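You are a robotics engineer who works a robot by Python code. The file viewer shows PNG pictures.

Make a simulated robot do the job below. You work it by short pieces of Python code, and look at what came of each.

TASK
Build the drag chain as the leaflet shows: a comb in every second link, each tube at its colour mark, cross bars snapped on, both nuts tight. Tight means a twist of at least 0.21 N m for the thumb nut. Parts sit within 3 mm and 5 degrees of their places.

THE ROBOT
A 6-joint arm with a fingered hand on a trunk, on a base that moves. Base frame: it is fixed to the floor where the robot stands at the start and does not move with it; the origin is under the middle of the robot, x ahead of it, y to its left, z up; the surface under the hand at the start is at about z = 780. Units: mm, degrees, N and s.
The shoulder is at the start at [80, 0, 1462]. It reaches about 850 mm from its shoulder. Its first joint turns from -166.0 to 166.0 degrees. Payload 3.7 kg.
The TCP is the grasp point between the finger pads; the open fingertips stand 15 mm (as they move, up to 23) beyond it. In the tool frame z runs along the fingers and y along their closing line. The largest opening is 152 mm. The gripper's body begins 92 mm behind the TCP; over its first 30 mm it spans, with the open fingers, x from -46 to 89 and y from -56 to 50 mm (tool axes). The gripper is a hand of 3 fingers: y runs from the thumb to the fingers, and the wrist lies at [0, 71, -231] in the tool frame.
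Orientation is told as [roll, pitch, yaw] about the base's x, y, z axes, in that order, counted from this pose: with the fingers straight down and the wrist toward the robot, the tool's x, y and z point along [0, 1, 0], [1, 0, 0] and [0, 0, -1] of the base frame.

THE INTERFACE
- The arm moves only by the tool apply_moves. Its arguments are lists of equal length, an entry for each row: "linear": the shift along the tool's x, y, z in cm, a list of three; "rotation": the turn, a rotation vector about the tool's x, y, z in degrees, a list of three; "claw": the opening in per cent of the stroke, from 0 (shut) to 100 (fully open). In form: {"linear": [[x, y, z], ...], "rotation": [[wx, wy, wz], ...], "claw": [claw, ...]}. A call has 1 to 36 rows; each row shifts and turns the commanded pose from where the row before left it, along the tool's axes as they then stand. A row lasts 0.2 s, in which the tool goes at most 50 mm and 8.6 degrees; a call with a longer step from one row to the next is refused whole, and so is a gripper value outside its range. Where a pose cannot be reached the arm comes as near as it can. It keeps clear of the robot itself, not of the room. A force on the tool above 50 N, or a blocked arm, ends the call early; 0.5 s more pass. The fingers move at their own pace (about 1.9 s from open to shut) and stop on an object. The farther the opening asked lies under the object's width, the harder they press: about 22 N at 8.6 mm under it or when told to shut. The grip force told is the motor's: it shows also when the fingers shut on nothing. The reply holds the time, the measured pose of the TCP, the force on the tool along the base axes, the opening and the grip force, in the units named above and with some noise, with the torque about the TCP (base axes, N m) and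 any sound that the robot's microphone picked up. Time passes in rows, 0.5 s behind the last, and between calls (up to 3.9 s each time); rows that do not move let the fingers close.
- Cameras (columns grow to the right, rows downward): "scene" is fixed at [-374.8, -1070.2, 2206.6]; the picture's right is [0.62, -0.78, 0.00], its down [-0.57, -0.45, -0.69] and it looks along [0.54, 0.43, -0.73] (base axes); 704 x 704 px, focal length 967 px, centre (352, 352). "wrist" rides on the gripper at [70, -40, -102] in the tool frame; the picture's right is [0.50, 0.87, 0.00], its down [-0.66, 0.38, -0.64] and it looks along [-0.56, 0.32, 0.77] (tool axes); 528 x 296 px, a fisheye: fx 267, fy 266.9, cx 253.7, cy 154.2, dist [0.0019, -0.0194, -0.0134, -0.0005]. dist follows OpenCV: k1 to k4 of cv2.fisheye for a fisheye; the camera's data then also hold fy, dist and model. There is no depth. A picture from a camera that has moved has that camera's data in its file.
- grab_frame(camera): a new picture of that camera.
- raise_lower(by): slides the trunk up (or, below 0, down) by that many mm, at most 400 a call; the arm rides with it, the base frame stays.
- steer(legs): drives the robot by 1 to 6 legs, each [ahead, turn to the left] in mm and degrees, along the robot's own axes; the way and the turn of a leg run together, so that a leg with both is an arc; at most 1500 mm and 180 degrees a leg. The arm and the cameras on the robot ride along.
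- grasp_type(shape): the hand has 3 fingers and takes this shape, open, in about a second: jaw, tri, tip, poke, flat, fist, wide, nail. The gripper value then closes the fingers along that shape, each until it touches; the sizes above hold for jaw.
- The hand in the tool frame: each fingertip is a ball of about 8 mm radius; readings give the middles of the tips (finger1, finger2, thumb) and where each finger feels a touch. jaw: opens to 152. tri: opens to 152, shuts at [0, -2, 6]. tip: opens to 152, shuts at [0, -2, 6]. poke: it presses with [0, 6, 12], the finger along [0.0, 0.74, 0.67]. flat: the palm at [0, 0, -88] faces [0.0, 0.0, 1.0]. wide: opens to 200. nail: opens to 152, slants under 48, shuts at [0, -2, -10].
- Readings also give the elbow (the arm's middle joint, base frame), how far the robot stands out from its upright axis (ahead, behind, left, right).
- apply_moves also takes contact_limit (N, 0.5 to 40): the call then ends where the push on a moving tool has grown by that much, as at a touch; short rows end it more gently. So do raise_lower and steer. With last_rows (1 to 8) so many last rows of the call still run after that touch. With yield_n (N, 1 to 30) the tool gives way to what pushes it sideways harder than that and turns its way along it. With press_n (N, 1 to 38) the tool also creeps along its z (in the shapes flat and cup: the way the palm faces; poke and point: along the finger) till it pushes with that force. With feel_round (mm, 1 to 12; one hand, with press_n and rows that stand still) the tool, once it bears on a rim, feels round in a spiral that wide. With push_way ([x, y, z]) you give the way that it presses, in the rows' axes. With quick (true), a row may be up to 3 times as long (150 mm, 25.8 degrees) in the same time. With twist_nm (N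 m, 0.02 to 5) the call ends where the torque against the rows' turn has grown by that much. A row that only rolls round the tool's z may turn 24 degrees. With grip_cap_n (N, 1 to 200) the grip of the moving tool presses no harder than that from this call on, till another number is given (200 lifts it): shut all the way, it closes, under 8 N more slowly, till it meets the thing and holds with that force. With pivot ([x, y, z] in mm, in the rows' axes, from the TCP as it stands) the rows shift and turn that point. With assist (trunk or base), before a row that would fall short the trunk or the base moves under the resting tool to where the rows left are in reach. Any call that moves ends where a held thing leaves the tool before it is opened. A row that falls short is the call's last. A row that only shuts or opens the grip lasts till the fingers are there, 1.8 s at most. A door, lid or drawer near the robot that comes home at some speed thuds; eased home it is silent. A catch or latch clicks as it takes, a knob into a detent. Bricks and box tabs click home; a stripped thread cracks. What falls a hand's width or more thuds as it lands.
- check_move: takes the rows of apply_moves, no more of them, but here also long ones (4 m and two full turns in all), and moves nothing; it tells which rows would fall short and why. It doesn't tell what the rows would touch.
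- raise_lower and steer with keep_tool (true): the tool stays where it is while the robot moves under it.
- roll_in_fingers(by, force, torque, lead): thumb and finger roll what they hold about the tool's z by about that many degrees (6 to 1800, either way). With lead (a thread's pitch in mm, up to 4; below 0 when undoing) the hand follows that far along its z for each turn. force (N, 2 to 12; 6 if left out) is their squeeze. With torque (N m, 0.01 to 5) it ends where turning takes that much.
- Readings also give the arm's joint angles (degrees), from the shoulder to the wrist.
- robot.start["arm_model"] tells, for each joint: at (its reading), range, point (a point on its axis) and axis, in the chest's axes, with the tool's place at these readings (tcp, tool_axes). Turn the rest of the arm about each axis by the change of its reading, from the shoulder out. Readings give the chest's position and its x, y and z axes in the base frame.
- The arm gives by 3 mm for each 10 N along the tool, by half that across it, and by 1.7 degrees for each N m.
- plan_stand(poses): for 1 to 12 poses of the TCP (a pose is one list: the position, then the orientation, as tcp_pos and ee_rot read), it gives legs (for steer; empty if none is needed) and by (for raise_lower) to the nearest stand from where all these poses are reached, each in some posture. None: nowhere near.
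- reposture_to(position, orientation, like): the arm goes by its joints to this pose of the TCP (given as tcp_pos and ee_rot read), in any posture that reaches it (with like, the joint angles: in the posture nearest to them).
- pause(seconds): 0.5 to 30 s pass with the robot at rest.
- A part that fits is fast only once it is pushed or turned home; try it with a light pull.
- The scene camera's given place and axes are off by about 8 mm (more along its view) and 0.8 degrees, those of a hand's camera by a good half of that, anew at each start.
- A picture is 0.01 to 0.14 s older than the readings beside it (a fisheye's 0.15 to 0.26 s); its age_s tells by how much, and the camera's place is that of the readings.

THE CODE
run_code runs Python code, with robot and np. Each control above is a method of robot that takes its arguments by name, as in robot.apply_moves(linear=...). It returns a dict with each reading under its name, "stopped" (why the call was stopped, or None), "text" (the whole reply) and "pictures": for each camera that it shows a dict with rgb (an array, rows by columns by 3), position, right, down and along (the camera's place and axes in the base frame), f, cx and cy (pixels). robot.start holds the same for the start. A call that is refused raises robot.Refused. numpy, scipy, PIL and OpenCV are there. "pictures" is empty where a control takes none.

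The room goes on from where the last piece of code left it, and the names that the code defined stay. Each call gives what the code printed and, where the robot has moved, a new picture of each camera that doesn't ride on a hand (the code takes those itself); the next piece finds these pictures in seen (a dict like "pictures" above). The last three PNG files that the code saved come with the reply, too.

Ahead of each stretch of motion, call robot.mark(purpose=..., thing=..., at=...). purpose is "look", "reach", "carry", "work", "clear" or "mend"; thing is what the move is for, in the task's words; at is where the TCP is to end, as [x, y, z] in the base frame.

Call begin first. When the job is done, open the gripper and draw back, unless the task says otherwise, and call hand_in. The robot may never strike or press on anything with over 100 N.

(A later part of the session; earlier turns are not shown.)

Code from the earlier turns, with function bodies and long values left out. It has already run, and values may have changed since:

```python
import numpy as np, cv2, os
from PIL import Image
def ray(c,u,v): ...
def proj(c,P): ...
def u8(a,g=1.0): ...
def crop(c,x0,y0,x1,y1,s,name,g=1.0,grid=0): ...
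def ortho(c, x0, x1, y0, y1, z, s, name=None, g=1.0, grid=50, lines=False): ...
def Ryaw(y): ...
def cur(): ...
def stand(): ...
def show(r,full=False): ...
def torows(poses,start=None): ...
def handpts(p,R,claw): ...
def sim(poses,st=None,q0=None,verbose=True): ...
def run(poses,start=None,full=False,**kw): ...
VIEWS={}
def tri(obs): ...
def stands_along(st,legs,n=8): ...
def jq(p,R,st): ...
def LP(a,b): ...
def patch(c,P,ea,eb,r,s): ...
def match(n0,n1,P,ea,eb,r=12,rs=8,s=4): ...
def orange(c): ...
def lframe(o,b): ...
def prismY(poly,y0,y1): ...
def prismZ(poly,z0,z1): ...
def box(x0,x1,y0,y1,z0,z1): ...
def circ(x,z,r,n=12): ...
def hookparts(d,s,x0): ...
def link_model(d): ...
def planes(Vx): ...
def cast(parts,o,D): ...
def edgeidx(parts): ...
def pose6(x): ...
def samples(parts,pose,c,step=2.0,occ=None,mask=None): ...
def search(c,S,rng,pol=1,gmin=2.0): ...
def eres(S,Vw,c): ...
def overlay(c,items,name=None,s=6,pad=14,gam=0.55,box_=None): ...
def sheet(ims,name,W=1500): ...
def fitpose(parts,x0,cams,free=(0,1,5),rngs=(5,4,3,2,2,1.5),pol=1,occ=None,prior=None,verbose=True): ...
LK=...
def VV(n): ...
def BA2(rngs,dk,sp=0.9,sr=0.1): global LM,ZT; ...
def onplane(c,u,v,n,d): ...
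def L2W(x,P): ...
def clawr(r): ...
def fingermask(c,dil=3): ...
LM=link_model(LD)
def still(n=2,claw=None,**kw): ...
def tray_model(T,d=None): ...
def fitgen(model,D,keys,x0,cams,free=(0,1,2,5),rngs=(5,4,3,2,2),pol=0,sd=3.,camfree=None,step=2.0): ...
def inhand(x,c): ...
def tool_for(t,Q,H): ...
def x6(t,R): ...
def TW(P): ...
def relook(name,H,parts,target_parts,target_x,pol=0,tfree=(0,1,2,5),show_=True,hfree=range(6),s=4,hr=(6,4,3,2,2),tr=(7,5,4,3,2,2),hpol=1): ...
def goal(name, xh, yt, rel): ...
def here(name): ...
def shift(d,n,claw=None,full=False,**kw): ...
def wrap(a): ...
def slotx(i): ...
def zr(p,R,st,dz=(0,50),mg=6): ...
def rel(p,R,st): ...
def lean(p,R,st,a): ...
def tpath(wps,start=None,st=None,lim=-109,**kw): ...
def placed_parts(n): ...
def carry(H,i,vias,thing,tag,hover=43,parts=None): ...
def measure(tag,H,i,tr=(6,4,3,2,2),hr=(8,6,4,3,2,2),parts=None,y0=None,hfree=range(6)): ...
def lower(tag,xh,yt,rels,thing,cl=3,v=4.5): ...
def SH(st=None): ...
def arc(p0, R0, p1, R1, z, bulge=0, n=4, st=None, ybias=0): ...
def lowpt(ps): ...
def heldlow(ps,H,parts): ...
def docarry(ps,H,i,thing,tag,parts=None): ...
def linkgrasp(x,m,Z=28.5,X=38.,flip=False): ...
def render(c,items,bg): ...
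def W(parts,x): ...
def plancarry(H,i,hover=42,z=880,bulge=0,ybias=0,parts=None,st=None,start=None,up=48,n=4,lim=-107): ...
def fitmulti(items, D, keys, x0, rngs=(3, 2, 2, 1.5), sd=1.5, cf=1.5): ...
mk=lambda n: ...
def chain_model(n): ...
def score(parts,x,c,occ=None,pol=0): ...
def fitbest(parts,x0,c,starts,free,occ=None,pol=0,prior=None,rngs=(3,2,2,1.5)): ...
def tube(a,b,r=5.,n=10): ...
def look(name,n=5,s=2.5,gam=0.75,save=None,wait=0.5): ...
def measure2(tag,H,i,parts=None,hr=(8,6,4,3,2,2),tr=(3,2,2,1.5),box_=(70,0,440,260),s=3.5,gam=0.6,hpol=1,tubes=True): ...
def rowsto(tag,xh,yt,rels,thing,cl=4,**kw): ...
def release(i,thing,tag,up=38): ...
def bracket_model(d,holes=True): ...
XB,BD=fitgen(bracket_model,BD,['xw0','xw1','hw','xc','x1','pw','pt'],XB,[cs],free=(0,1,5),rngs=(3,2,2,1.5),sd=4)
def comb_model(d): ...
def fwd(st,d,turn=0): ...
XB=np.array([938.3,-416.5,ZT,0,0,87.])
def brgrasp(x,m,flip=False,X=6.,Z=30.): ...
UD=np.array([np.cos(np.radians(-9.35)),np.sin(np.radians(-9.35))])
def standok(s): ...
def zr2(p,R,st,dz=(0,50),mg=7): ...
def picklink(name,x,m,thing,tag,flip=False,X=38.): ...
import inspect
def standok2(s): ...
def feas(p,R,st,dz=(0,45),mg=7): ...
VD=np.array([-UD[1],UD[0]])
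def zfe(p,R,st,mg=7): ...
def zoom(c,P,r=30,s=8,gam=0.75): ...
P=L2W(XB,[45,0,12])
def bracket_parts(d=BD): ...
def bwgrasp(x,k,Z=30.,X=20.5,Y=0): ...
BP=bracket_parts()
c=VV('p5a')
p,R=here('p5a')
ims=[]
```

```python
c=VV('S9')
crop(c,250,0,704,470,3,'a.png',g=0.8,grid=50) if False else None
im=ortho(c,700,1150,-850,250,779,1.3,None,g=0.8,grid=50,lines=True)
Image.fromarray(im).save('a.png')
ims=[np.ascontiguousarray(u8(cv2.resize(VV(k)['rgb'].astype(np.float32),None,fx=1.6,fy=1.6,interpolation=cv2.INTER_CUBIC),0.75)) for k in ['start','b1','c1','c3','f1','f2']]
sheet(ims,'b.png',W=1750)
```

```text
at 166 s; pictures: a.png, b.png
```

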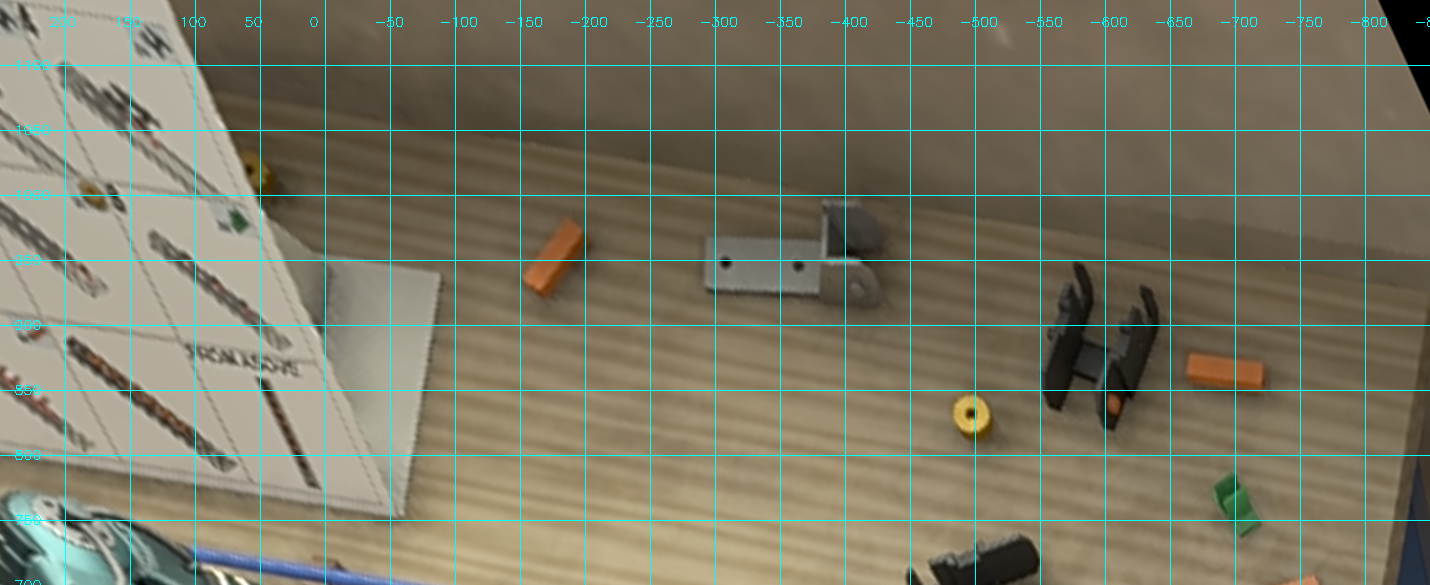

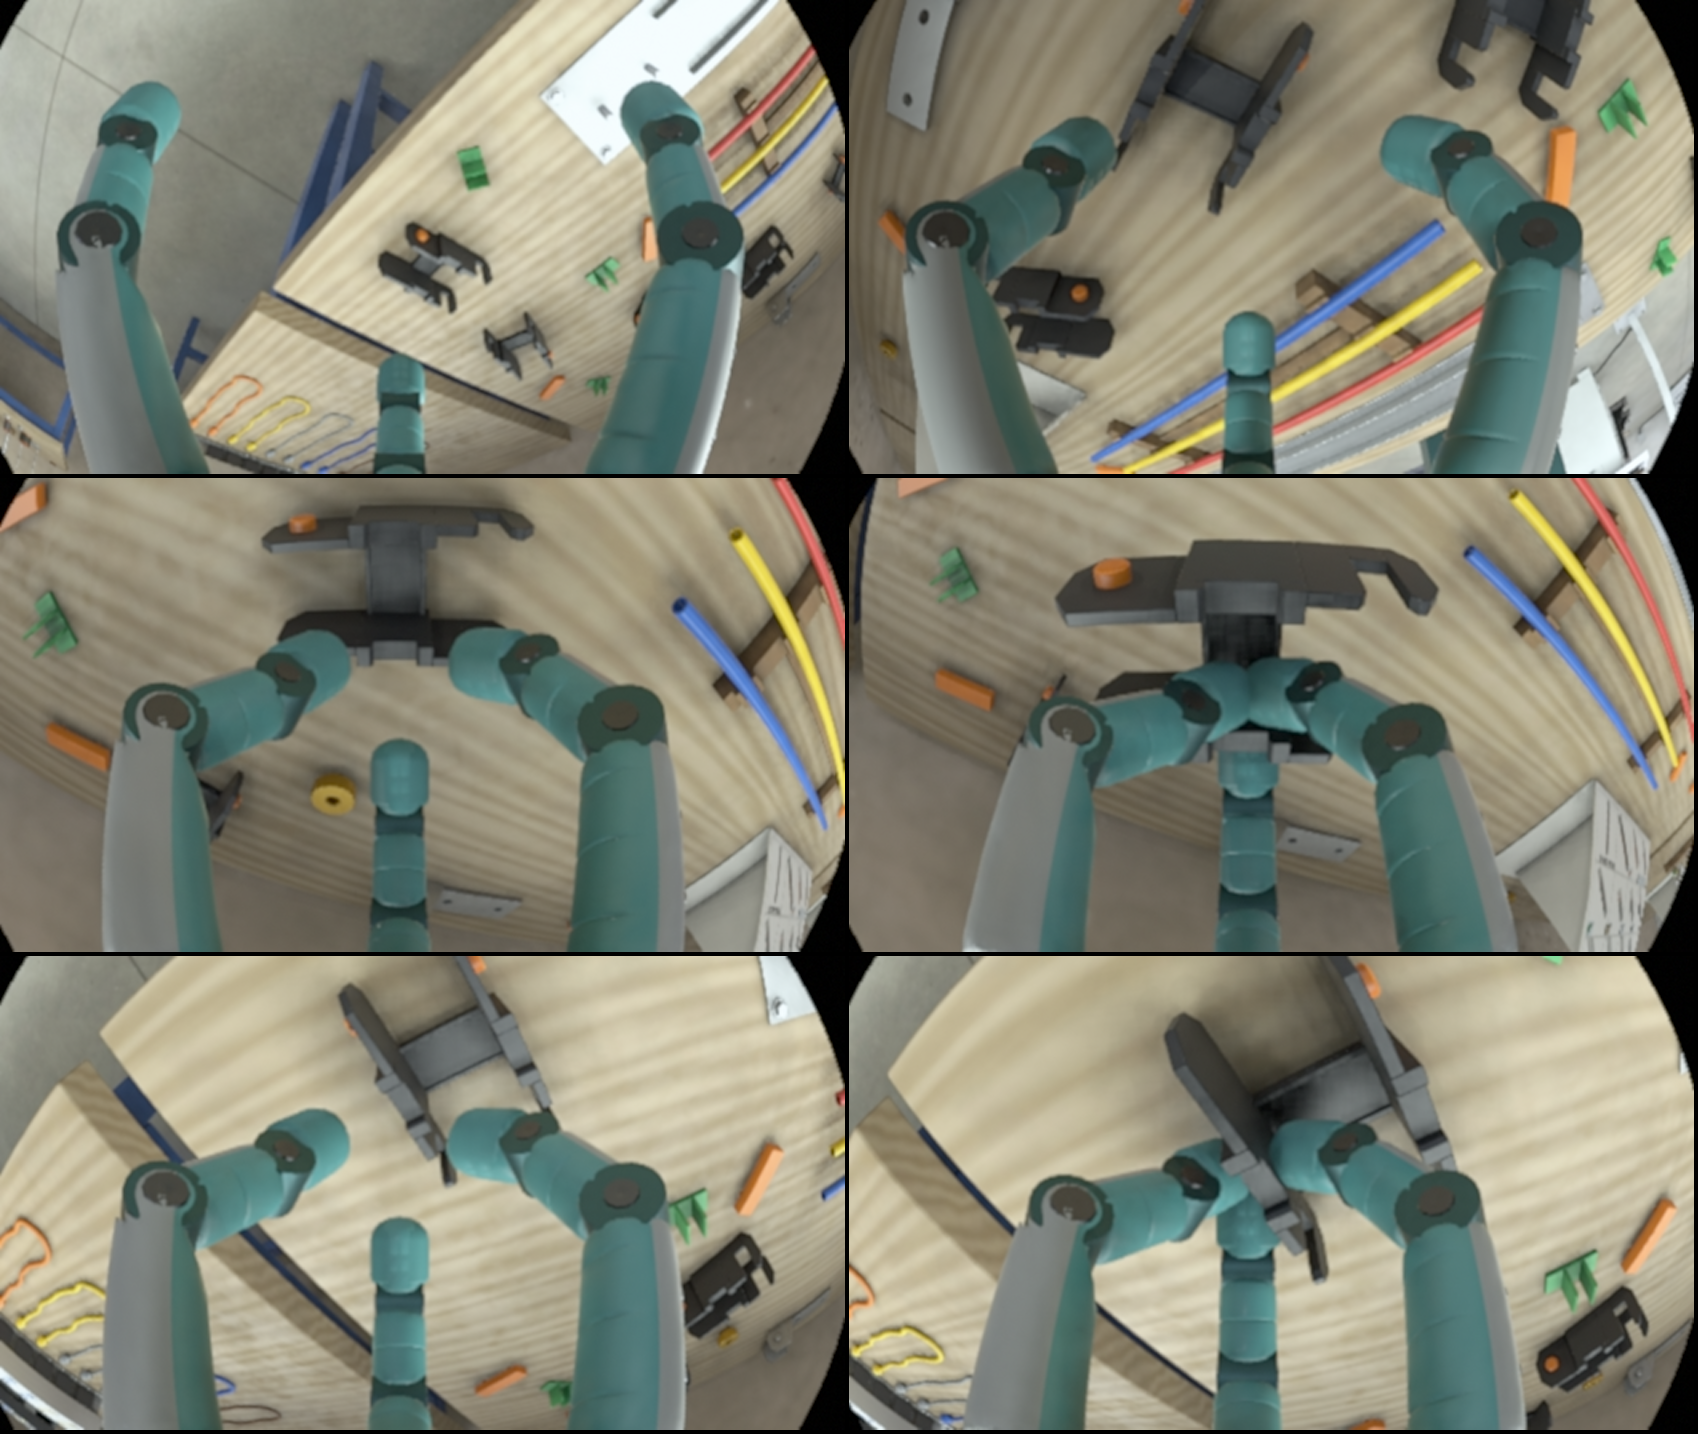

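```python
c=VV('S9')
def onwall(c,u,v,U):
    d=ray(c,u,v); p=np.array(c['position']); return p+d*(U-p[:2]@UD)/(d[:2]@UD)
for U in (1050,1090):
    print(U,[onwall(c,*uv,U).round().tolist() for uv in [(585,198),(245,5),(652,243),(704,275)]])
crop(c,380,100,704,480,4,'a.png',g=0.7,grid=20)
def wallview(c,U,v0,v1,z0,z1,s,gam=0.7):
    vs=v1-(np.arange(int((v1-v0)*s))+.5)/s; zs=z1-(np.arange(int((z1-z0)*s))+.5)/s
    Z,V=np.meshgrid(zs,vs,indexing='ij'); P=np.stack([U*UD[0]+V*VD[0],U*UD[1]+V*VD[1],Z],-1); uv=proj(c,P).astype(np.float32)
    I=cv2.remap(c['rgb'].astype(np.float32),uv[...,0],uv[...,1],cv2.INTER_CUBIC); return I
ims=[]
for k in ['S9','c1','c3','start']:
    I=wallview(VV(k),1050,-800,300,720,1000,1.3); G=I.mean(-1); G=cv2.GaussianBlur(G,(0,0),1.5); m=np.median(G[G>5])
    ims.append(np.repeat(np.clip((G/m-1)*400+128,0,255).astype(np.uint8)[...,None],3,-1))
sheet(ims,'b.png',W=1500)
```

```text
1050 [[973.0, -552.0, 1162.0], [1133.0, 417.0, 1145.0], [949.0, -697.0, 1152.0], [932.0, -800.0, 1150.0]]
1090 [[1017.0, -535.0, 1129.0], [1181.0, 465.0, 1110.0], [992.0, -684.0, 1118.0], [974.0, -791.0, 1115.0]]
at 166 s; pictures: a.png, b.png
```

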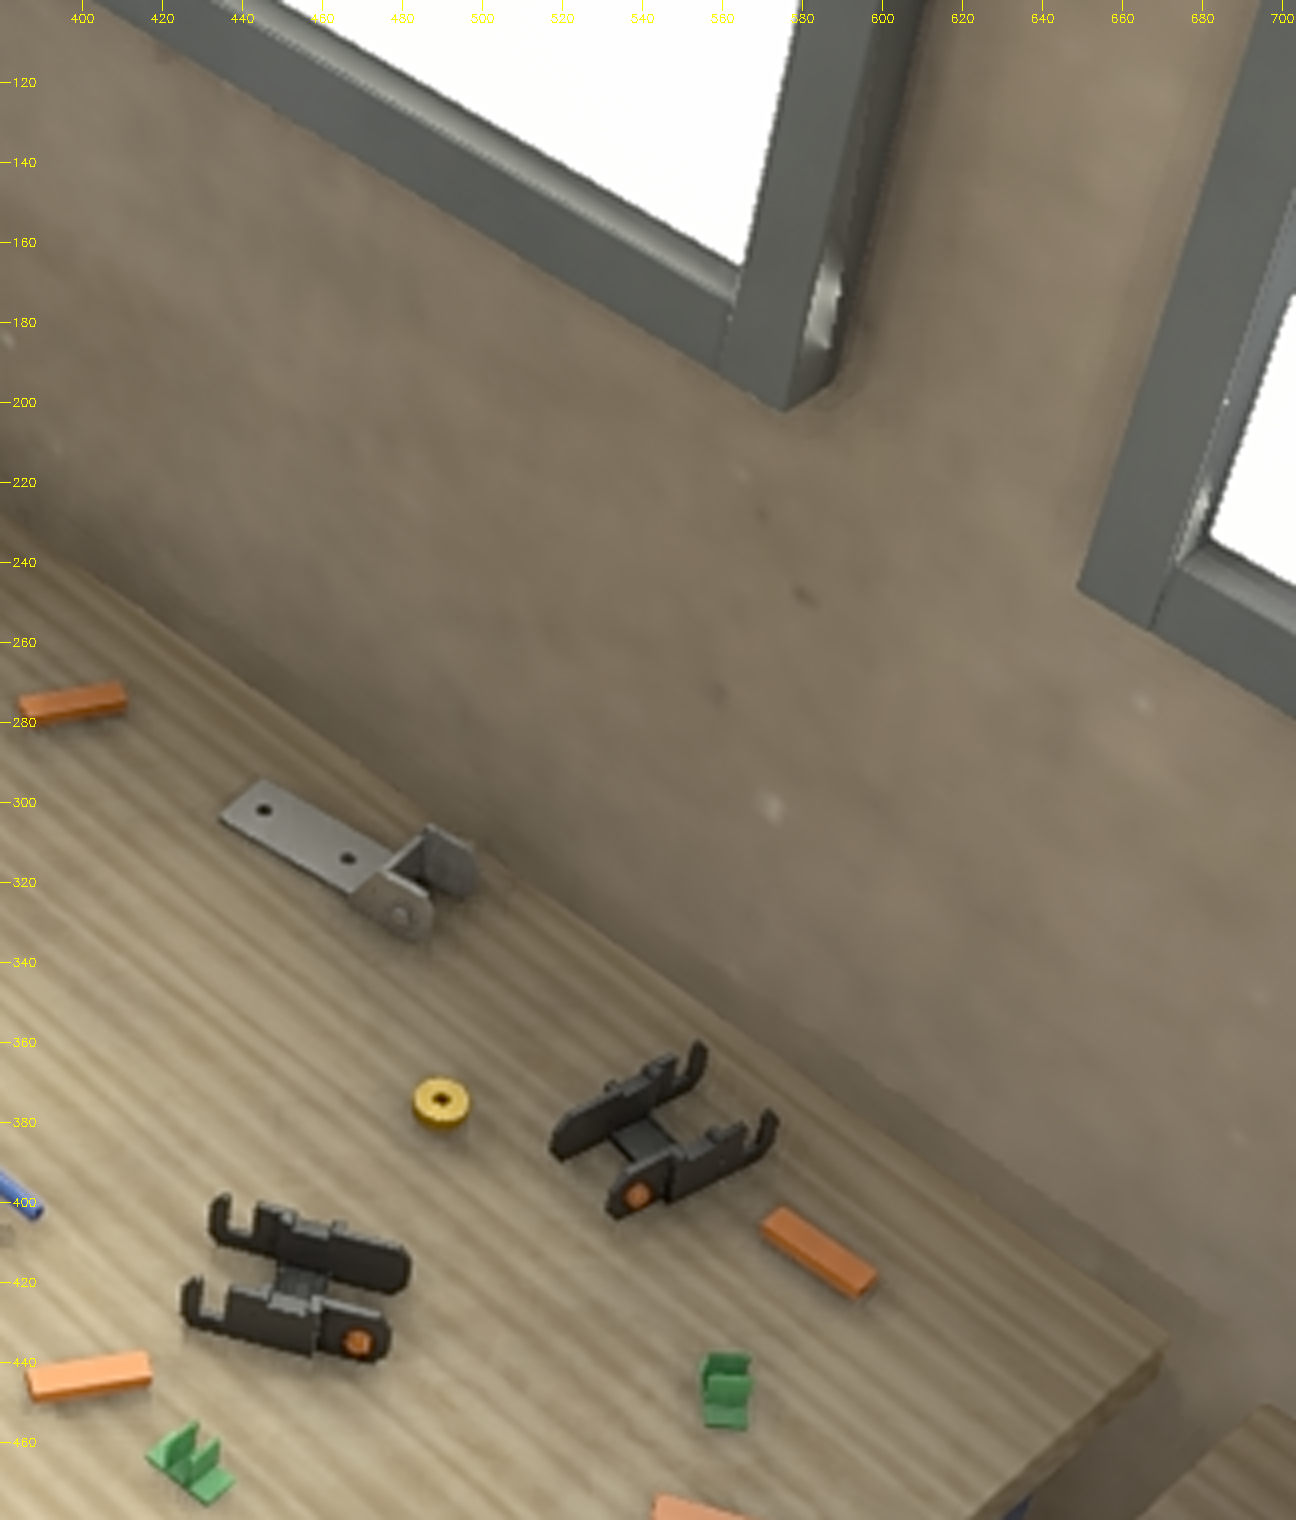

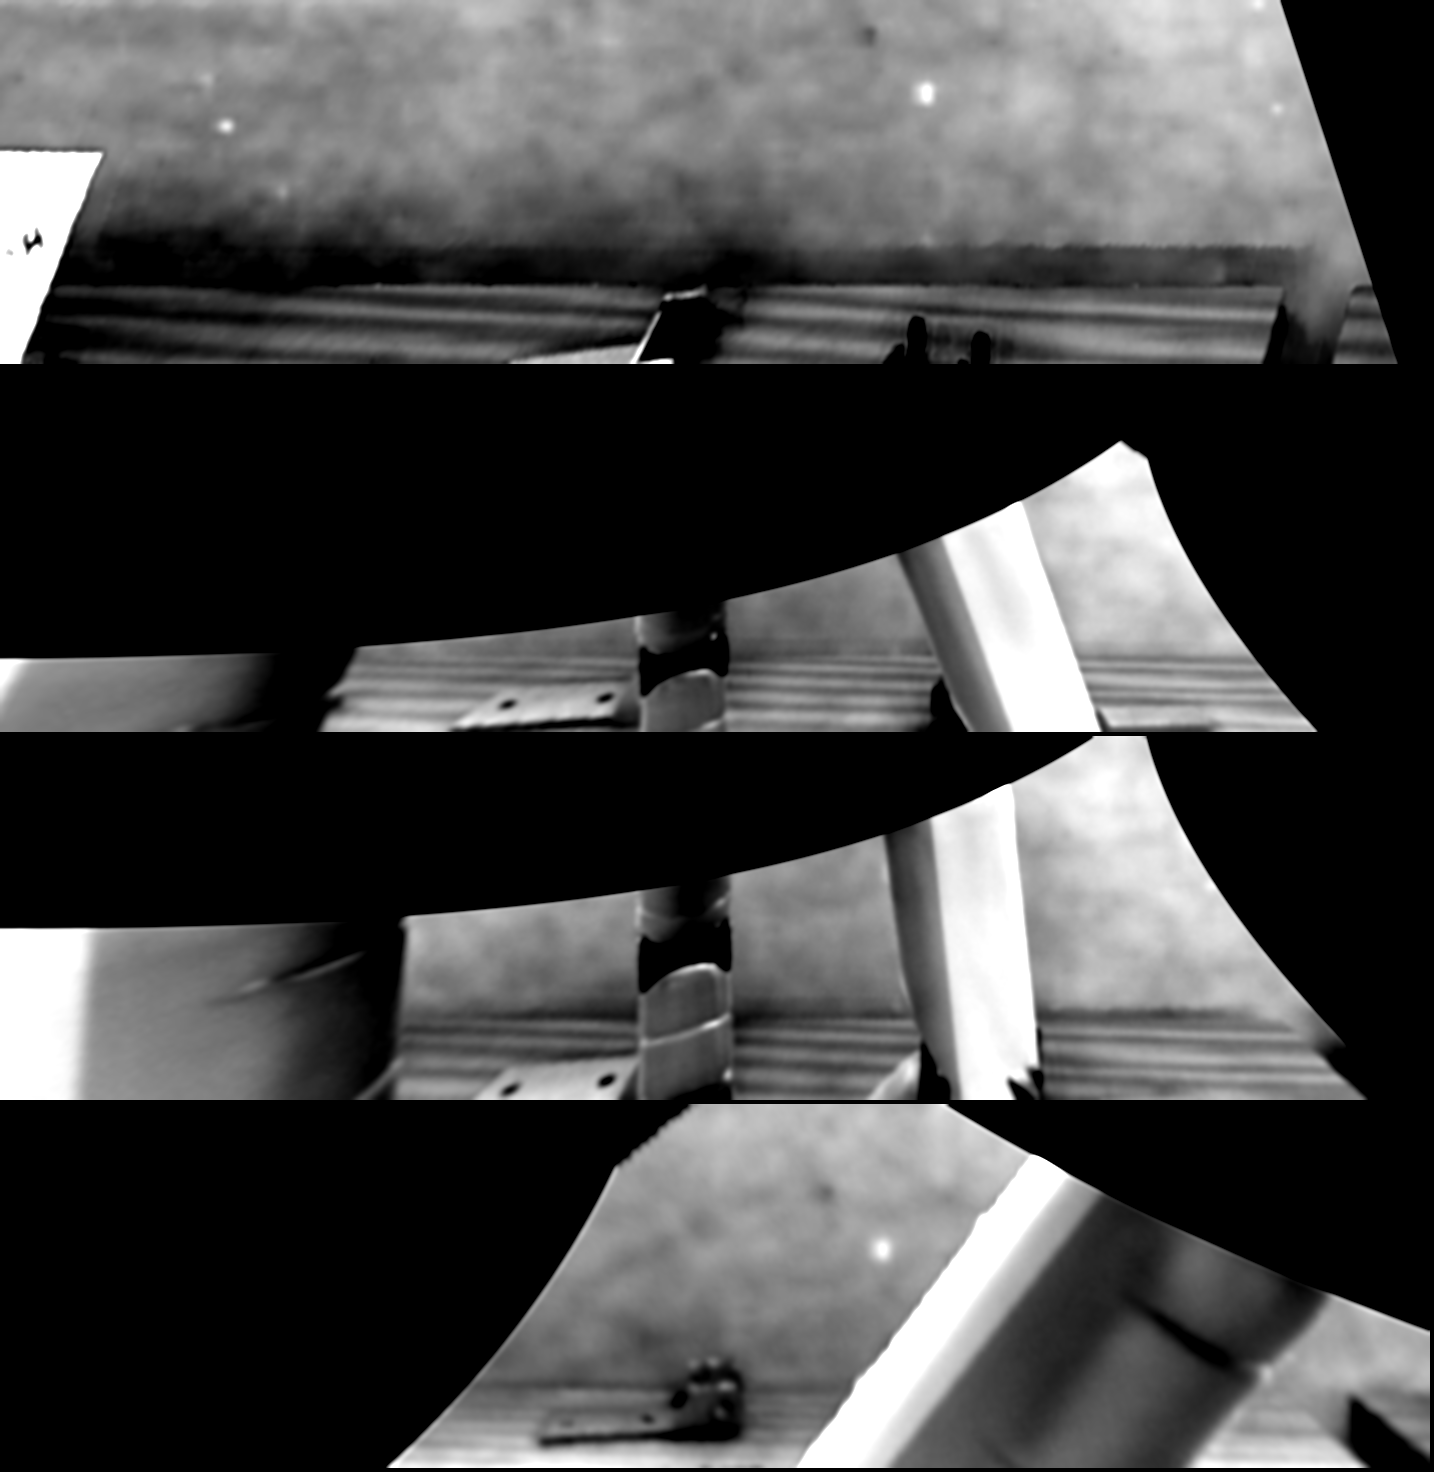

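```python
def tri(rays):
    A=np.zeros((3,3));b=np.zeros(3)
    for p,d in rays:
        d=d/np.linalg.norm(d); M=np.eye(3)-np.outer(d,d); A+=M;b+=M@p
    X=np.linalg.solve(A,b); return X,[np.linalg.norm(np.cross(X-p,d/np.linalg.norm(d))) for p,d in rays]
def wp(px,py,U=1050):
    v=300-px/1.3; z=1000-py/1.3; return np.r_[U*UD+v*VD,z]
for a,b in [((926,93),(882,145)),((869,35),(824,89))]:
    pa=np.array(VV('S9')['position']);pb=np.array(VV('start')['position'])
    X,e=tri([(pa,wp(*a)-pa),(pb,wp(*b)-pb)]); print(X,X[:2]@UD,e)
```

```text
[1026.3 -555.9  873.8] 1102.9874655692452 [np.float64(0.4329558565998232), np.float64(0.4329558565999137)]
[1035.6 -509.6  919.1] 1104.6125631023579 [np.float64(1.0624875700071703), np.float64(1.0624875700072682)]
at 166 s; pictures: none, as the robot has not moved
```

```python
UW=1100.
def wallgap(ps):
    m=1e9
    for p,R,c in ps:
        H,r=handpts(p,R,c); H=np.r_[H,[p+R@[89,-56,-105]]]; r=np.r_[r,0]
        m=min(m,(np.where(H[:,2]+r>1105,1063,UW)-H[:,:2]@UD-r).min())
    return m
s0=stand()
for leg in ([120,14],[135,14],[150,16],[140,10]):
    ss=stands_along(s0,[leg],10); st=ss[-1]
    a=linkgrasp(LK['d'],2); b=linkgrasp(slotx(6),2)
    print(leg,np.round(st,1).tolist(),'col %.0f leg %.0f'%(min(standok2(s)[0] for s in ss),min(standok2(s)[1] for s in ss)),'pick',rel(*a,st),zfe(*a,st),'place',rel(*b,st),zfe(*b,st),jq(*b,st[:3]+(1463,)),'wall',wallgap([a+(24,)]))
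    for m in range(6):
        for fl in (0,1):
            a=linkgrasp(LK['d'],m,flip=fl); b=linkgrasp(slotx(6),m,flip=fl); za=zfe(*a,st); zb=za and zfe(*b,st)
            if za and zb: print('    ',m,fl,rel(*a,st),za,rel(*b,st),zb)
```

```text
[120, 14] [273.0, -245.2, -30.1, 1462.8] col 73 leg 153 pick -137 (1230, 1260) place 70 (1410, 1470) ([-70, -25, 101, -37, -91, -67], 23) wall 51.80526204277453
     2 0 -137 (1230, 1260) 70 (1410, 1470)
     2 1 -132 (1230, 1230) 51 (1470, 1470)
[135, 14] [285.0, -254.2, -30.1, 1462.8] col 60 leg 143 pick -137 (1230, 1290) place 64 (1440, 1470) ([-76, -25, 101, -36, -95, -62], 20) wall 51.80526204277453
     2 0 -137 (1230, 1290) 64 (1440, 1470)
[150, 16] [298.3, -261.1, -28.1, 1462.8] col 50 leg 136 pick -136 (1230, 1320) place 58 (1470, 1470) ([-80, -26, 102, -34, -98, -56], 17) wall 51.80526204277453
     2 0 -136 (1230, 1320) 58 (1470, 1470)
[140, 10] [286.0, -261.2, -34.1, 1462.8] col 48 leg 136 pick -138 (1230, 1290) place 61 (1470, 1470) ([-83, -23, 100, -35, -97, -60], 18) wall 51.80526204277453
     2 0 -138 (1230, 1290) 61 (1470, 1470)
at 166 s; pictures: none, as the robot has not moved
```

```python
c=VV('p5a'); p,R=here('p5a'); ims=[]
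for m,fl in [(2,0),(2,1),(1,1)]:
    pg,Rg=linkgrasp(np.zeros(6),m,flip=fl); Hh=(Rg.T@(-pg),Rg.T)
    t=p+R@Hh[0];Q=R@Hh[1]; held=[v@Q.T+t for v in LM]
    CM=[v-np.array([350.,0,0]) for v in chain_model(5)]
    for hov in (42,14):
        im=overlay(c,[(LM,(t,Q)),(CM,(t+Q@[0,0,-hov],Q),held)],None,s=2,box_=(40,0,470,296),gam=0.7); ims.append(im)
sheet(ims,'a.png',W=1800)
```

```text
at 166 s; pictures: a.png
```

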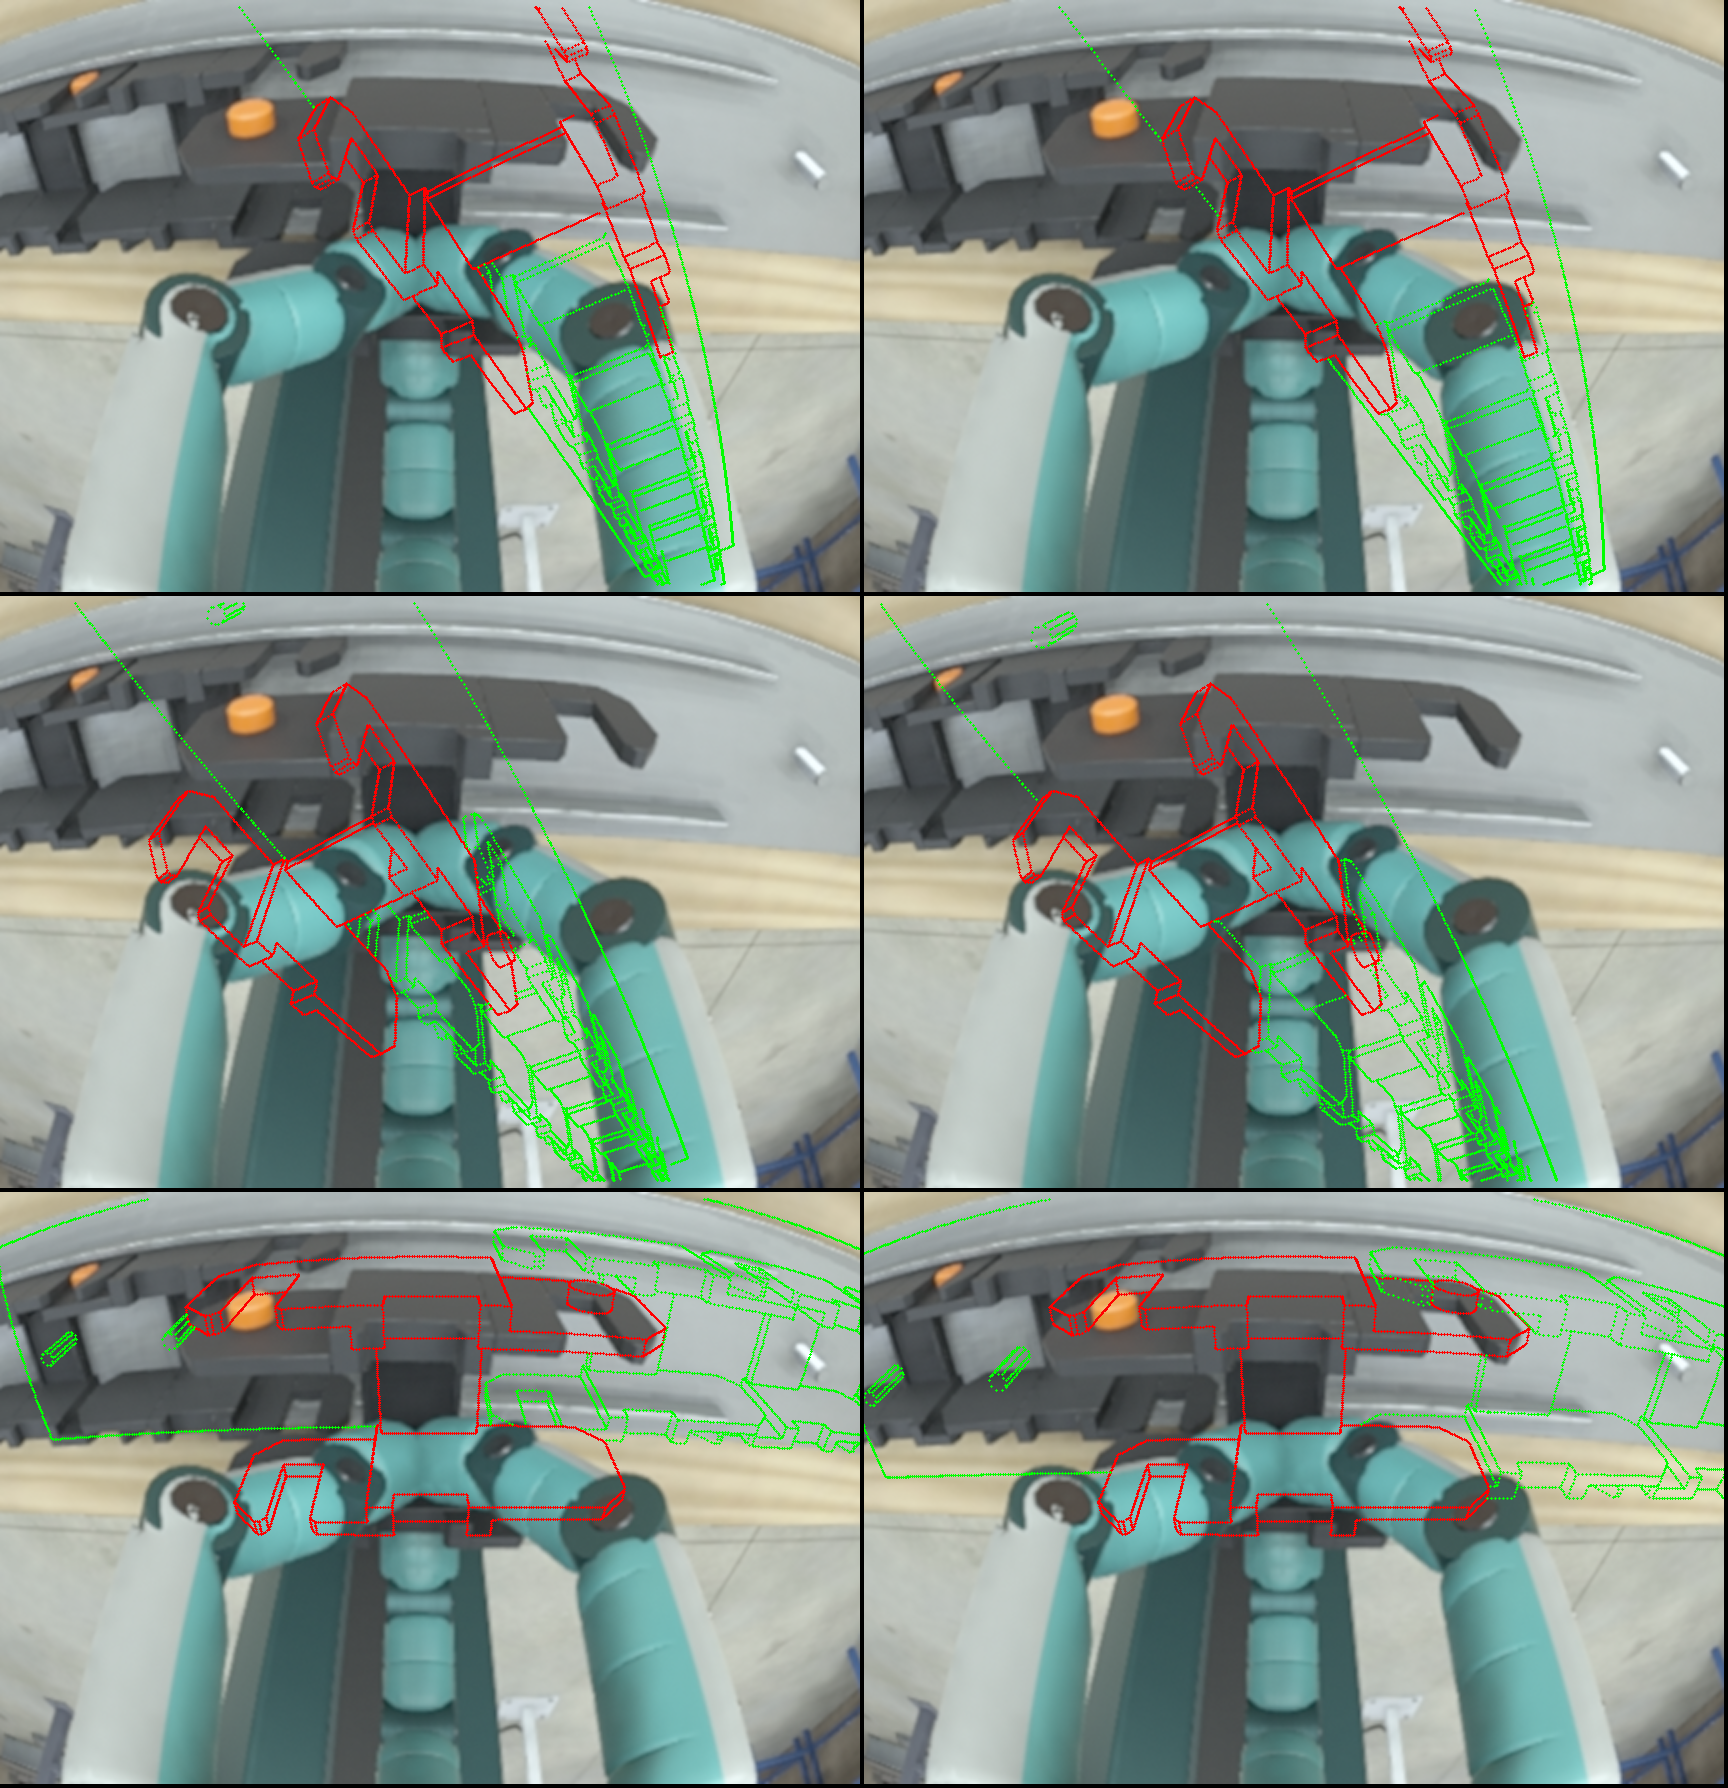

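```python
s0=stand(); a=linkgrasp(LK['d'],1,flip=True); b=linkgrasp(slotx(6),1,flip=True)
for leg in ([60,0],[90,0],[120,0],[150,0],[90,10],[120,14],[150,16],[180,25]):
    ss=stands_along(s0,[leg],10); st=ss[-1]; z=zfe(*a,st,mg=5)
    print(leg,np.round(st,1).tolist(),'col %.0f leg %.0f'%(min(standok2(s)[0] for s in ss),min(standok2(s)[1] for s in ss)),'pick',rel(*a,st),z,z and jq(*a,st[:3]+(z[1],)))
for st in [s0,fwd(s0,-40),fwd(s0,-80),(103,-149,-30,1463),(150,-176,-30,1463)]:
    print(np.round(st,1).tolist(),rel(*b,st),zfe(*b,st),jq(*b,st[:3]+(1463,)))
```

```text
[60, 0] [220.7, -214.7, -44.1, 1462.8] col 99 leg 190 pick 154 None None
[90, 0] [242.2, -235.6, -44.1, 1462.8] col 74 leg 166 pick 154 None None
[120, 0] [263.7, -256.5, -44.1, 1462.8] col 49 leg 142 pick 152 (1230, 1260) ([-21, 53, 35, -21, -53, -145], 26)
[150, 0] [285.2, -277.4, -44.1, 1462.8] col 25 leg 120 pick 151 (1230, 1320) ([-22, 47, 35, -24, -48, -141], 31)
[90, 10] [247.3, -229.6, -34.1, 1462.8] col 92 leg 171 pick 156 None None
[120, 14] [273.0, -245.2, -30.1, 1462.8] col 73 leg 153 pick 156 (1230, 1290) ([-4, 52, 30, -21, -46, -147], 25)
[150, 16] [298.3, -261.1, -28.1, 1462.8] col 50 leg 136 pick 156 (1230, 1350) ([-2, 47, 27, -24, -39, -142], 25)
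[180, 25] [329.6, -266.6, -19.1, 1462.8] col 38 leg 131 pick 158 (1230, 1380) ([10, 39, 37, -21, -40, -147], 25)
[177.6, -172.9, -44.1, 1462.8] 46 None ([-48, -2, 82, -29, -108, -49], 7)
[148.9, -145.0, -44.1, 1462.8] 52 None ([-43, 3, 77, -32, -104, -53], 10)
[120.2, -117.2, -44.1, 1462.8] 56 None ([-38, 8, 70, -33, -101, -56], 14)
[103, -149, -30, 1463] 53 None ([-27, 9, 69, -32, -102, -54], 13)
[150, -176, -30, 1463] 49 None ([-31, 0, 80, -30, -106, -51], 8)
at 166 s; pictures: none, as the robot has not moved
```

```python
N1=np.array([812,-500,792.]); N2=np.array([990,50,792.])
def yawrange(p,st,zs=(1230,1290,1350,1410,1470),dz=(0,30)):
    out={}
    for zc in zs:
        ok=[y for y in range(-180,180,10) if feas(p,Ryaw(y),st[:3]+(zc,),dz=dz)>=7]
        segs=[]
        for y in ok:
            if segs and y-segs[-1][1]==10: segs[-1][1]=y
            else: segs.append([y,y])
        if segs: out[zc]=segs
    return out
b6=linkgrasp(slotx(6),1,flip=True)
for h in (-9.4,0):
  for v in (40,0,-30,-60):
    b=VD*v; c0=standok2((b[0],b[1],h,1460))[0]; b=b+UD*(c0-35); st=(b[0],b[1],h,1460)
    print(np.round(st[:3]).tolist(),'sh',SH(st).round().tolist(),'slot6',rel(*b6,st),zfe(*b6,st))
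    for k in range(3):
        a=bwgrasp(XB,k); b2=bwgrasp(slotx(7),k); print('    br',k,rel(*a,st),zfe(*a,st),rel(*b2,st),zfe(*b2,st))
    if h<-5:
        print('    n1',yawrange(N1,st)); print('    n2',yawrange(N2,st)); print('    s1',yawrange(TW([470,0,18]),st,zs=(1350,1470))); print('    s2',yawrange(TW([526,0,18]),st,zs=(1350,1470)))
```

```text
[393.0, -24.0, -9.0] sh [472.0, -37.0] slot6 128 (1320, 1470)
    br 0 118 (1230, 1260) -1 None
    br 1 -108 (1230, 1230) 104 (1320, 1470)
    br 2 4 None -107 (1320, 1470)
    n1 {1230: [[-180, -160], [50, 110], [140, 170]], 1290: [[-180, -180], [70, 110], [140, 170]], 1350: [[110, 110], [140, 140]]}
    n2 {1230: [[-150, -80], [100, 170]], 1290: [[-150, -80], [100, 170]], 1350: [[-150, -100], [120, 170]], 1410: [[-180, -180], [-160, -150], [170, 170]]}
    s1 {1350: [[0, 70], [100, 160]], 1470: [[-180, -160], [-40, 70], [100, 170]]}
    s2 {1350: [[0, 60], [100, 170]], 1470: [[-180, -150], [-50, 70], [100, 170]]}
[387.0, -64.0, -9.0] sh [466.0, -77.0] slot6 122 (1350, 1470)
    br 0 114 (1230, 1290) -1 None
    br 1 -112 (1230, 1290) 101 (1320, 1470)
    br 2 0 None -105 (1320, 1470)
    n1 {1230: [[-180, -130], [30, 110], [150, 170]], 1290: [[-180, -150], [50, 110], [150, 170]], 1350: [[-180, -180], [80, 110], [140, 170]]}
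    n2 {1230: [[-150, -70], [100, 170]], 1290: [[-180, -180], [-150, -80], [110, 170]], 1350: [[-180, -180], [-150, -110], [140, 170]]}
    s1 {1350: [[10, 70], [100, 160]], 1470: [[-180, -160], [-30, 70], [90, 170]]}
    s2 {1350: [[0, 70], [100, 160]], 1470: [[-180, -150], [-40, 70], [100, 170]]}
[382.0, -93.0, -9.0] sh [461.0, -106.0] slot6 115 (1350, 1470)
    br 0 111 (1230, 1320) -1 None
    br 1 -115 (1230, 1320) 98 (1350, 1470)
    br 2 -1 None -102 (1320, 1470)
    n1 {1230: [[-180, -140], [40, 110], [150, 170]], 1290: [[-180, -140], [40, 110], [150, 170]], 1350: [[-180, -160], [70, 120], [150, 170]], 1410: [[110, 120], [150, 150]]}
    n2 {1230: [[-180, -180], [-140, -70], [100, 170]], 1290: [[-180, -180], [-150, -90], [120, 170]], 1350: [[-180, -180], [-150, -120], [150, 170]]}
    s1 {1350: [[10, 70], [100, 160]], 1470: [[-180, -170], [-30, 70], [90, 170]]}
    s2 {1350: [[10, 70], [100, 160]], 1470: [[-180, -160], [-40, 70], [100, 170]]}
[377.0, -123.0, -9.0] sh [456.0, -136.0] slot6 105 None
    br 0 108 (1230, 1320) -1 None
    br 1 -118 (1230, 1350) 94 (1350, 1470)
    br 2 -4 None -99 (1350, 1470)
    n1 {1230: [[-180, -140], [50, 110], [150, 170]], 1290: [[-180, -120], [30, 120], [150, 170]], 1350: [[-180, -150], [60, 120], [150, 170]], 1410: [[-180, -180], [90, 120], [150, 170]]}
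    n2 {1230: [[-180, -180], [-140, -80], [120, 170]], 1290: [[-180, -180], [-140, -100], [140, 170]], 1350: [[-180, -180], [-150, -130], [170, 170]]}
    s1 {1350: [[10, 70], [100, 150]], 1470: [[-180, -170], [-30, 70], [90, 170]]}
    s2 {1350: [[10, 70], [100, 160]], 1470: [[-180, -160], [-30, 70], [90, 170]]}
[374.0, -21.0, 0.0] sh [454.0, -21.0] slot6 124 (1290, 1470)
    br 0 118 None -4 None
    br 1 -109 None 100 (1350, 1470)
    br 2 4 None -112 (1290, 1470)
[367.0, -60.0, 0.0] sh [447.0, -60.0] slot6 118 (1320, 1470)
    br 0 115 (1230, 1230) -5 None
    br 1 -112 (1230, 1230) 97 (1350, 1470)
    br 2 1 None -111 (1320, 1470)
[362.0, -90.0, 0.0] sh [442.0, -90.0] slot6 111 (1350, 1470)
    br 0 112 (1230, 1260) -5 None
    br 1 -115 (1230, 1260) 94 (1350, 1470)
    br 2 -1 None -109 (1320, 1470)
[358.0, -120.0, 0.0] sh [438.0, -120.0] slot6 102 (1350, 1470)
    br 0 109 (1230, 1290) -6 None
    br 1 -117 (1230, 1290) 89 (1380, 1470)
    br 2 -3 None -108 (1350, 1470)
at 166 s; pictures: none, as the robot has not moved
```

```python
a=linkgrasp(LK['d'],1,flip=True)
robot.mark(purpose='reach',thing='sixth link',at=a[0].round(1).tolist())
r=robot.steer(legs=[[128,14]]); show(r); print(stand(),standok2(stand()))
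st=stand(); print(zfe(*a,st,mg=5))
```

```text
STOP: None time_s 168.3 | tcp_pos [534.8, -201.4, 845.7] | ee_rot [-2.1, -2.3, -113.3] | force [0.4, 0.2, -0.8] | ft_torque [0.0, 0.02, 0.01] | opening 36.1 | grasp_force 0.0 | fingertips [[21.8, 13.3, 5.5], [-21.9, 13.3, 6.4], [-0.4, -26.0, 6.6]] | joint angles [-39.7, -20.3, 0.0, 106.4, 34.6, -68.9, 115.7] | chest position [278.6, -249.7, 1464.3]
(278.6, -249.7, np.float64(-30.23169182210734), 1464.3) (np.float64(66.38946592199056), np.float64(148.0732202203984))
(1230, 1290)
at 168 s; pictures: scene
```

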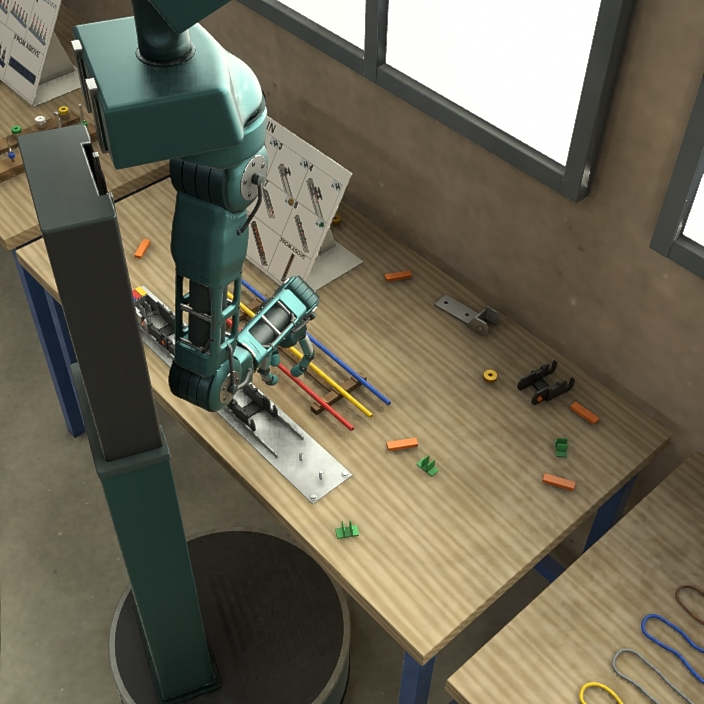

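```python
def arcz(p0,R0,p1,R1,zs,bulge=0,st=None,ybias=0):
    v=arc(p0,R0,p1,R1,0,bulge,n=len(zs),st=st,ybias=ybias)
    return [(np.r_[p[:2],z],R) for (p,R),z in zip(v,zs)]
def chk(ps,start=None):
    rows=torows(ps,start)
    out=robot.check_move(**{k:v[:36] for k,v in rows.items()}); print(out['text'][:400] if isinstance(out,dict) else out)
p0,R0=cur(); pg,Rg=linkgrasp(LK['d'],1,flip=True); ph=pg+[0,0,55+185]
for bul,yb,zs in [(-40,0.3,[875,885,900,940,990]),(-80,0.4,[870,875,890,930,985]),(0,0,[875,900,930,970,1010])]:
    ps=tpath(arcz(p0,R0,ph,Rg,zs,bul,ybias=yb)+[(ph,Rg,24)],lim=-107,w=8.2); q,bad=sim(ps); print('low',lowpt(ps),'wall',wallgap(ps))
```

```text
lean max 32
rows 34 margin 9 maxdq 11 leaflet 191 armlow 1052 end [-4.0, 47.0, 54.0, -17.0, -65.0, -154.0]  
low 831.6506893673162 wall 47.857825443018214
lean max 30
rows 34 margin 9 maxdq 10 leaflet 198 armlow 1052 end [-4.0, 47.0, 54.0, -17.0, -65.0, -154.0]  
low 831.2240946955355 wall 47.85782544295773
lean max 37
rows 35 margin 8 maxdq 10 leaflet 178 armlow 1052 end [-4.0, 47.0, 54.0, -17.0, -65.0, -154.0]  
low 832.1960107941351 wall 47.85782544299309
at 168 s; pictures: none, as the robot has not moved
```

```python
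ps=tpath(arcz(p0,R0,ph,Rg,[875,882,895,935,988],-60,ybias=0.35)+[(ph,Rg,24)],lim=-107,w=8.2); q,bad=sim(ps); assert not bad
chk(ps)
robot.mark(purpose='reach',thing='sixth link',at=pg.round(1).tolist())
r=run(ps); assert not r['stopped']
z=cur()[0][2]; r=show(robot.raise_lower(by=float(pg[2]+55-z)))
look('d1',save=None)
x=fitpose(LM,LK['d'],[VV('d1')],free=(0,1,2,5),rngs=(10,8,6,4,3,2,2)); overlay(VV('d1'),[(LM,pose6(x))],'a.png',s=3,box_=(0,0,528,296))
```

```text
lean max 31
rows 34 margin 8 maxdq 10 leaflet 196 armlow 1052 end [-4.0, 47.0, 54.0, -17.0, -65.0, -154.0]  
every row is in reach
fingertips at the last pose, as now bent (base frame): [[851.0, -587.0, 1040.0], [885.0, -559.0, 1040.0], [893.0, -603.0, 1040.0]]
STOP: None time_s 175.6 | tcp_pos [877.0, -584.8, 1046.9] | ee_rot [0.1, -0.1, 130.1] | force [-0.6, 0.6, 0.6] | ft_torque [0.0, 0.01, -0.01] | opening 36.1 | grasp_force 0.1 | fingertips [[21.8, 13.3, 5.5], [-21.9, 13.3, 6.4], [-0.4, -26.0, 6.6]] | joint angles [-3.9, 47.9, 0.0, 53.4, -16.5, -64.8, -154.4] | chest position [279.1, -250.7, 1464.3]
   > joints allow a turn about the tool's z of: [40.0, -10.0]
STOP: None time_s 178.2 | tcp_pos [877.7, -584.4, 860.5] | ee_rot [0.1, 0.0, 130.0] | force [0.5, 0.4, -0.2] | ft_torque [-0.01, 0.02, 0.02] | opening 36.1 | grasp_force 0.1 | fingertips [[21.8, 13.3, 5.5], [-21.9, 13.3, 6.4], [-0.4, -26.0, 6.6]] | joint angles [-4.0, 47.8, 0.0, 53.6, -16.7, -64.8, -154.2] | chest position [278.4, -250.4, 1278.4]
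fit [836.57, -588.45, 778.23, 0.0, 0.0, -20.04] n 552 med 0.28 in 0.81
at 179 s; pictures: scene, a.png
```

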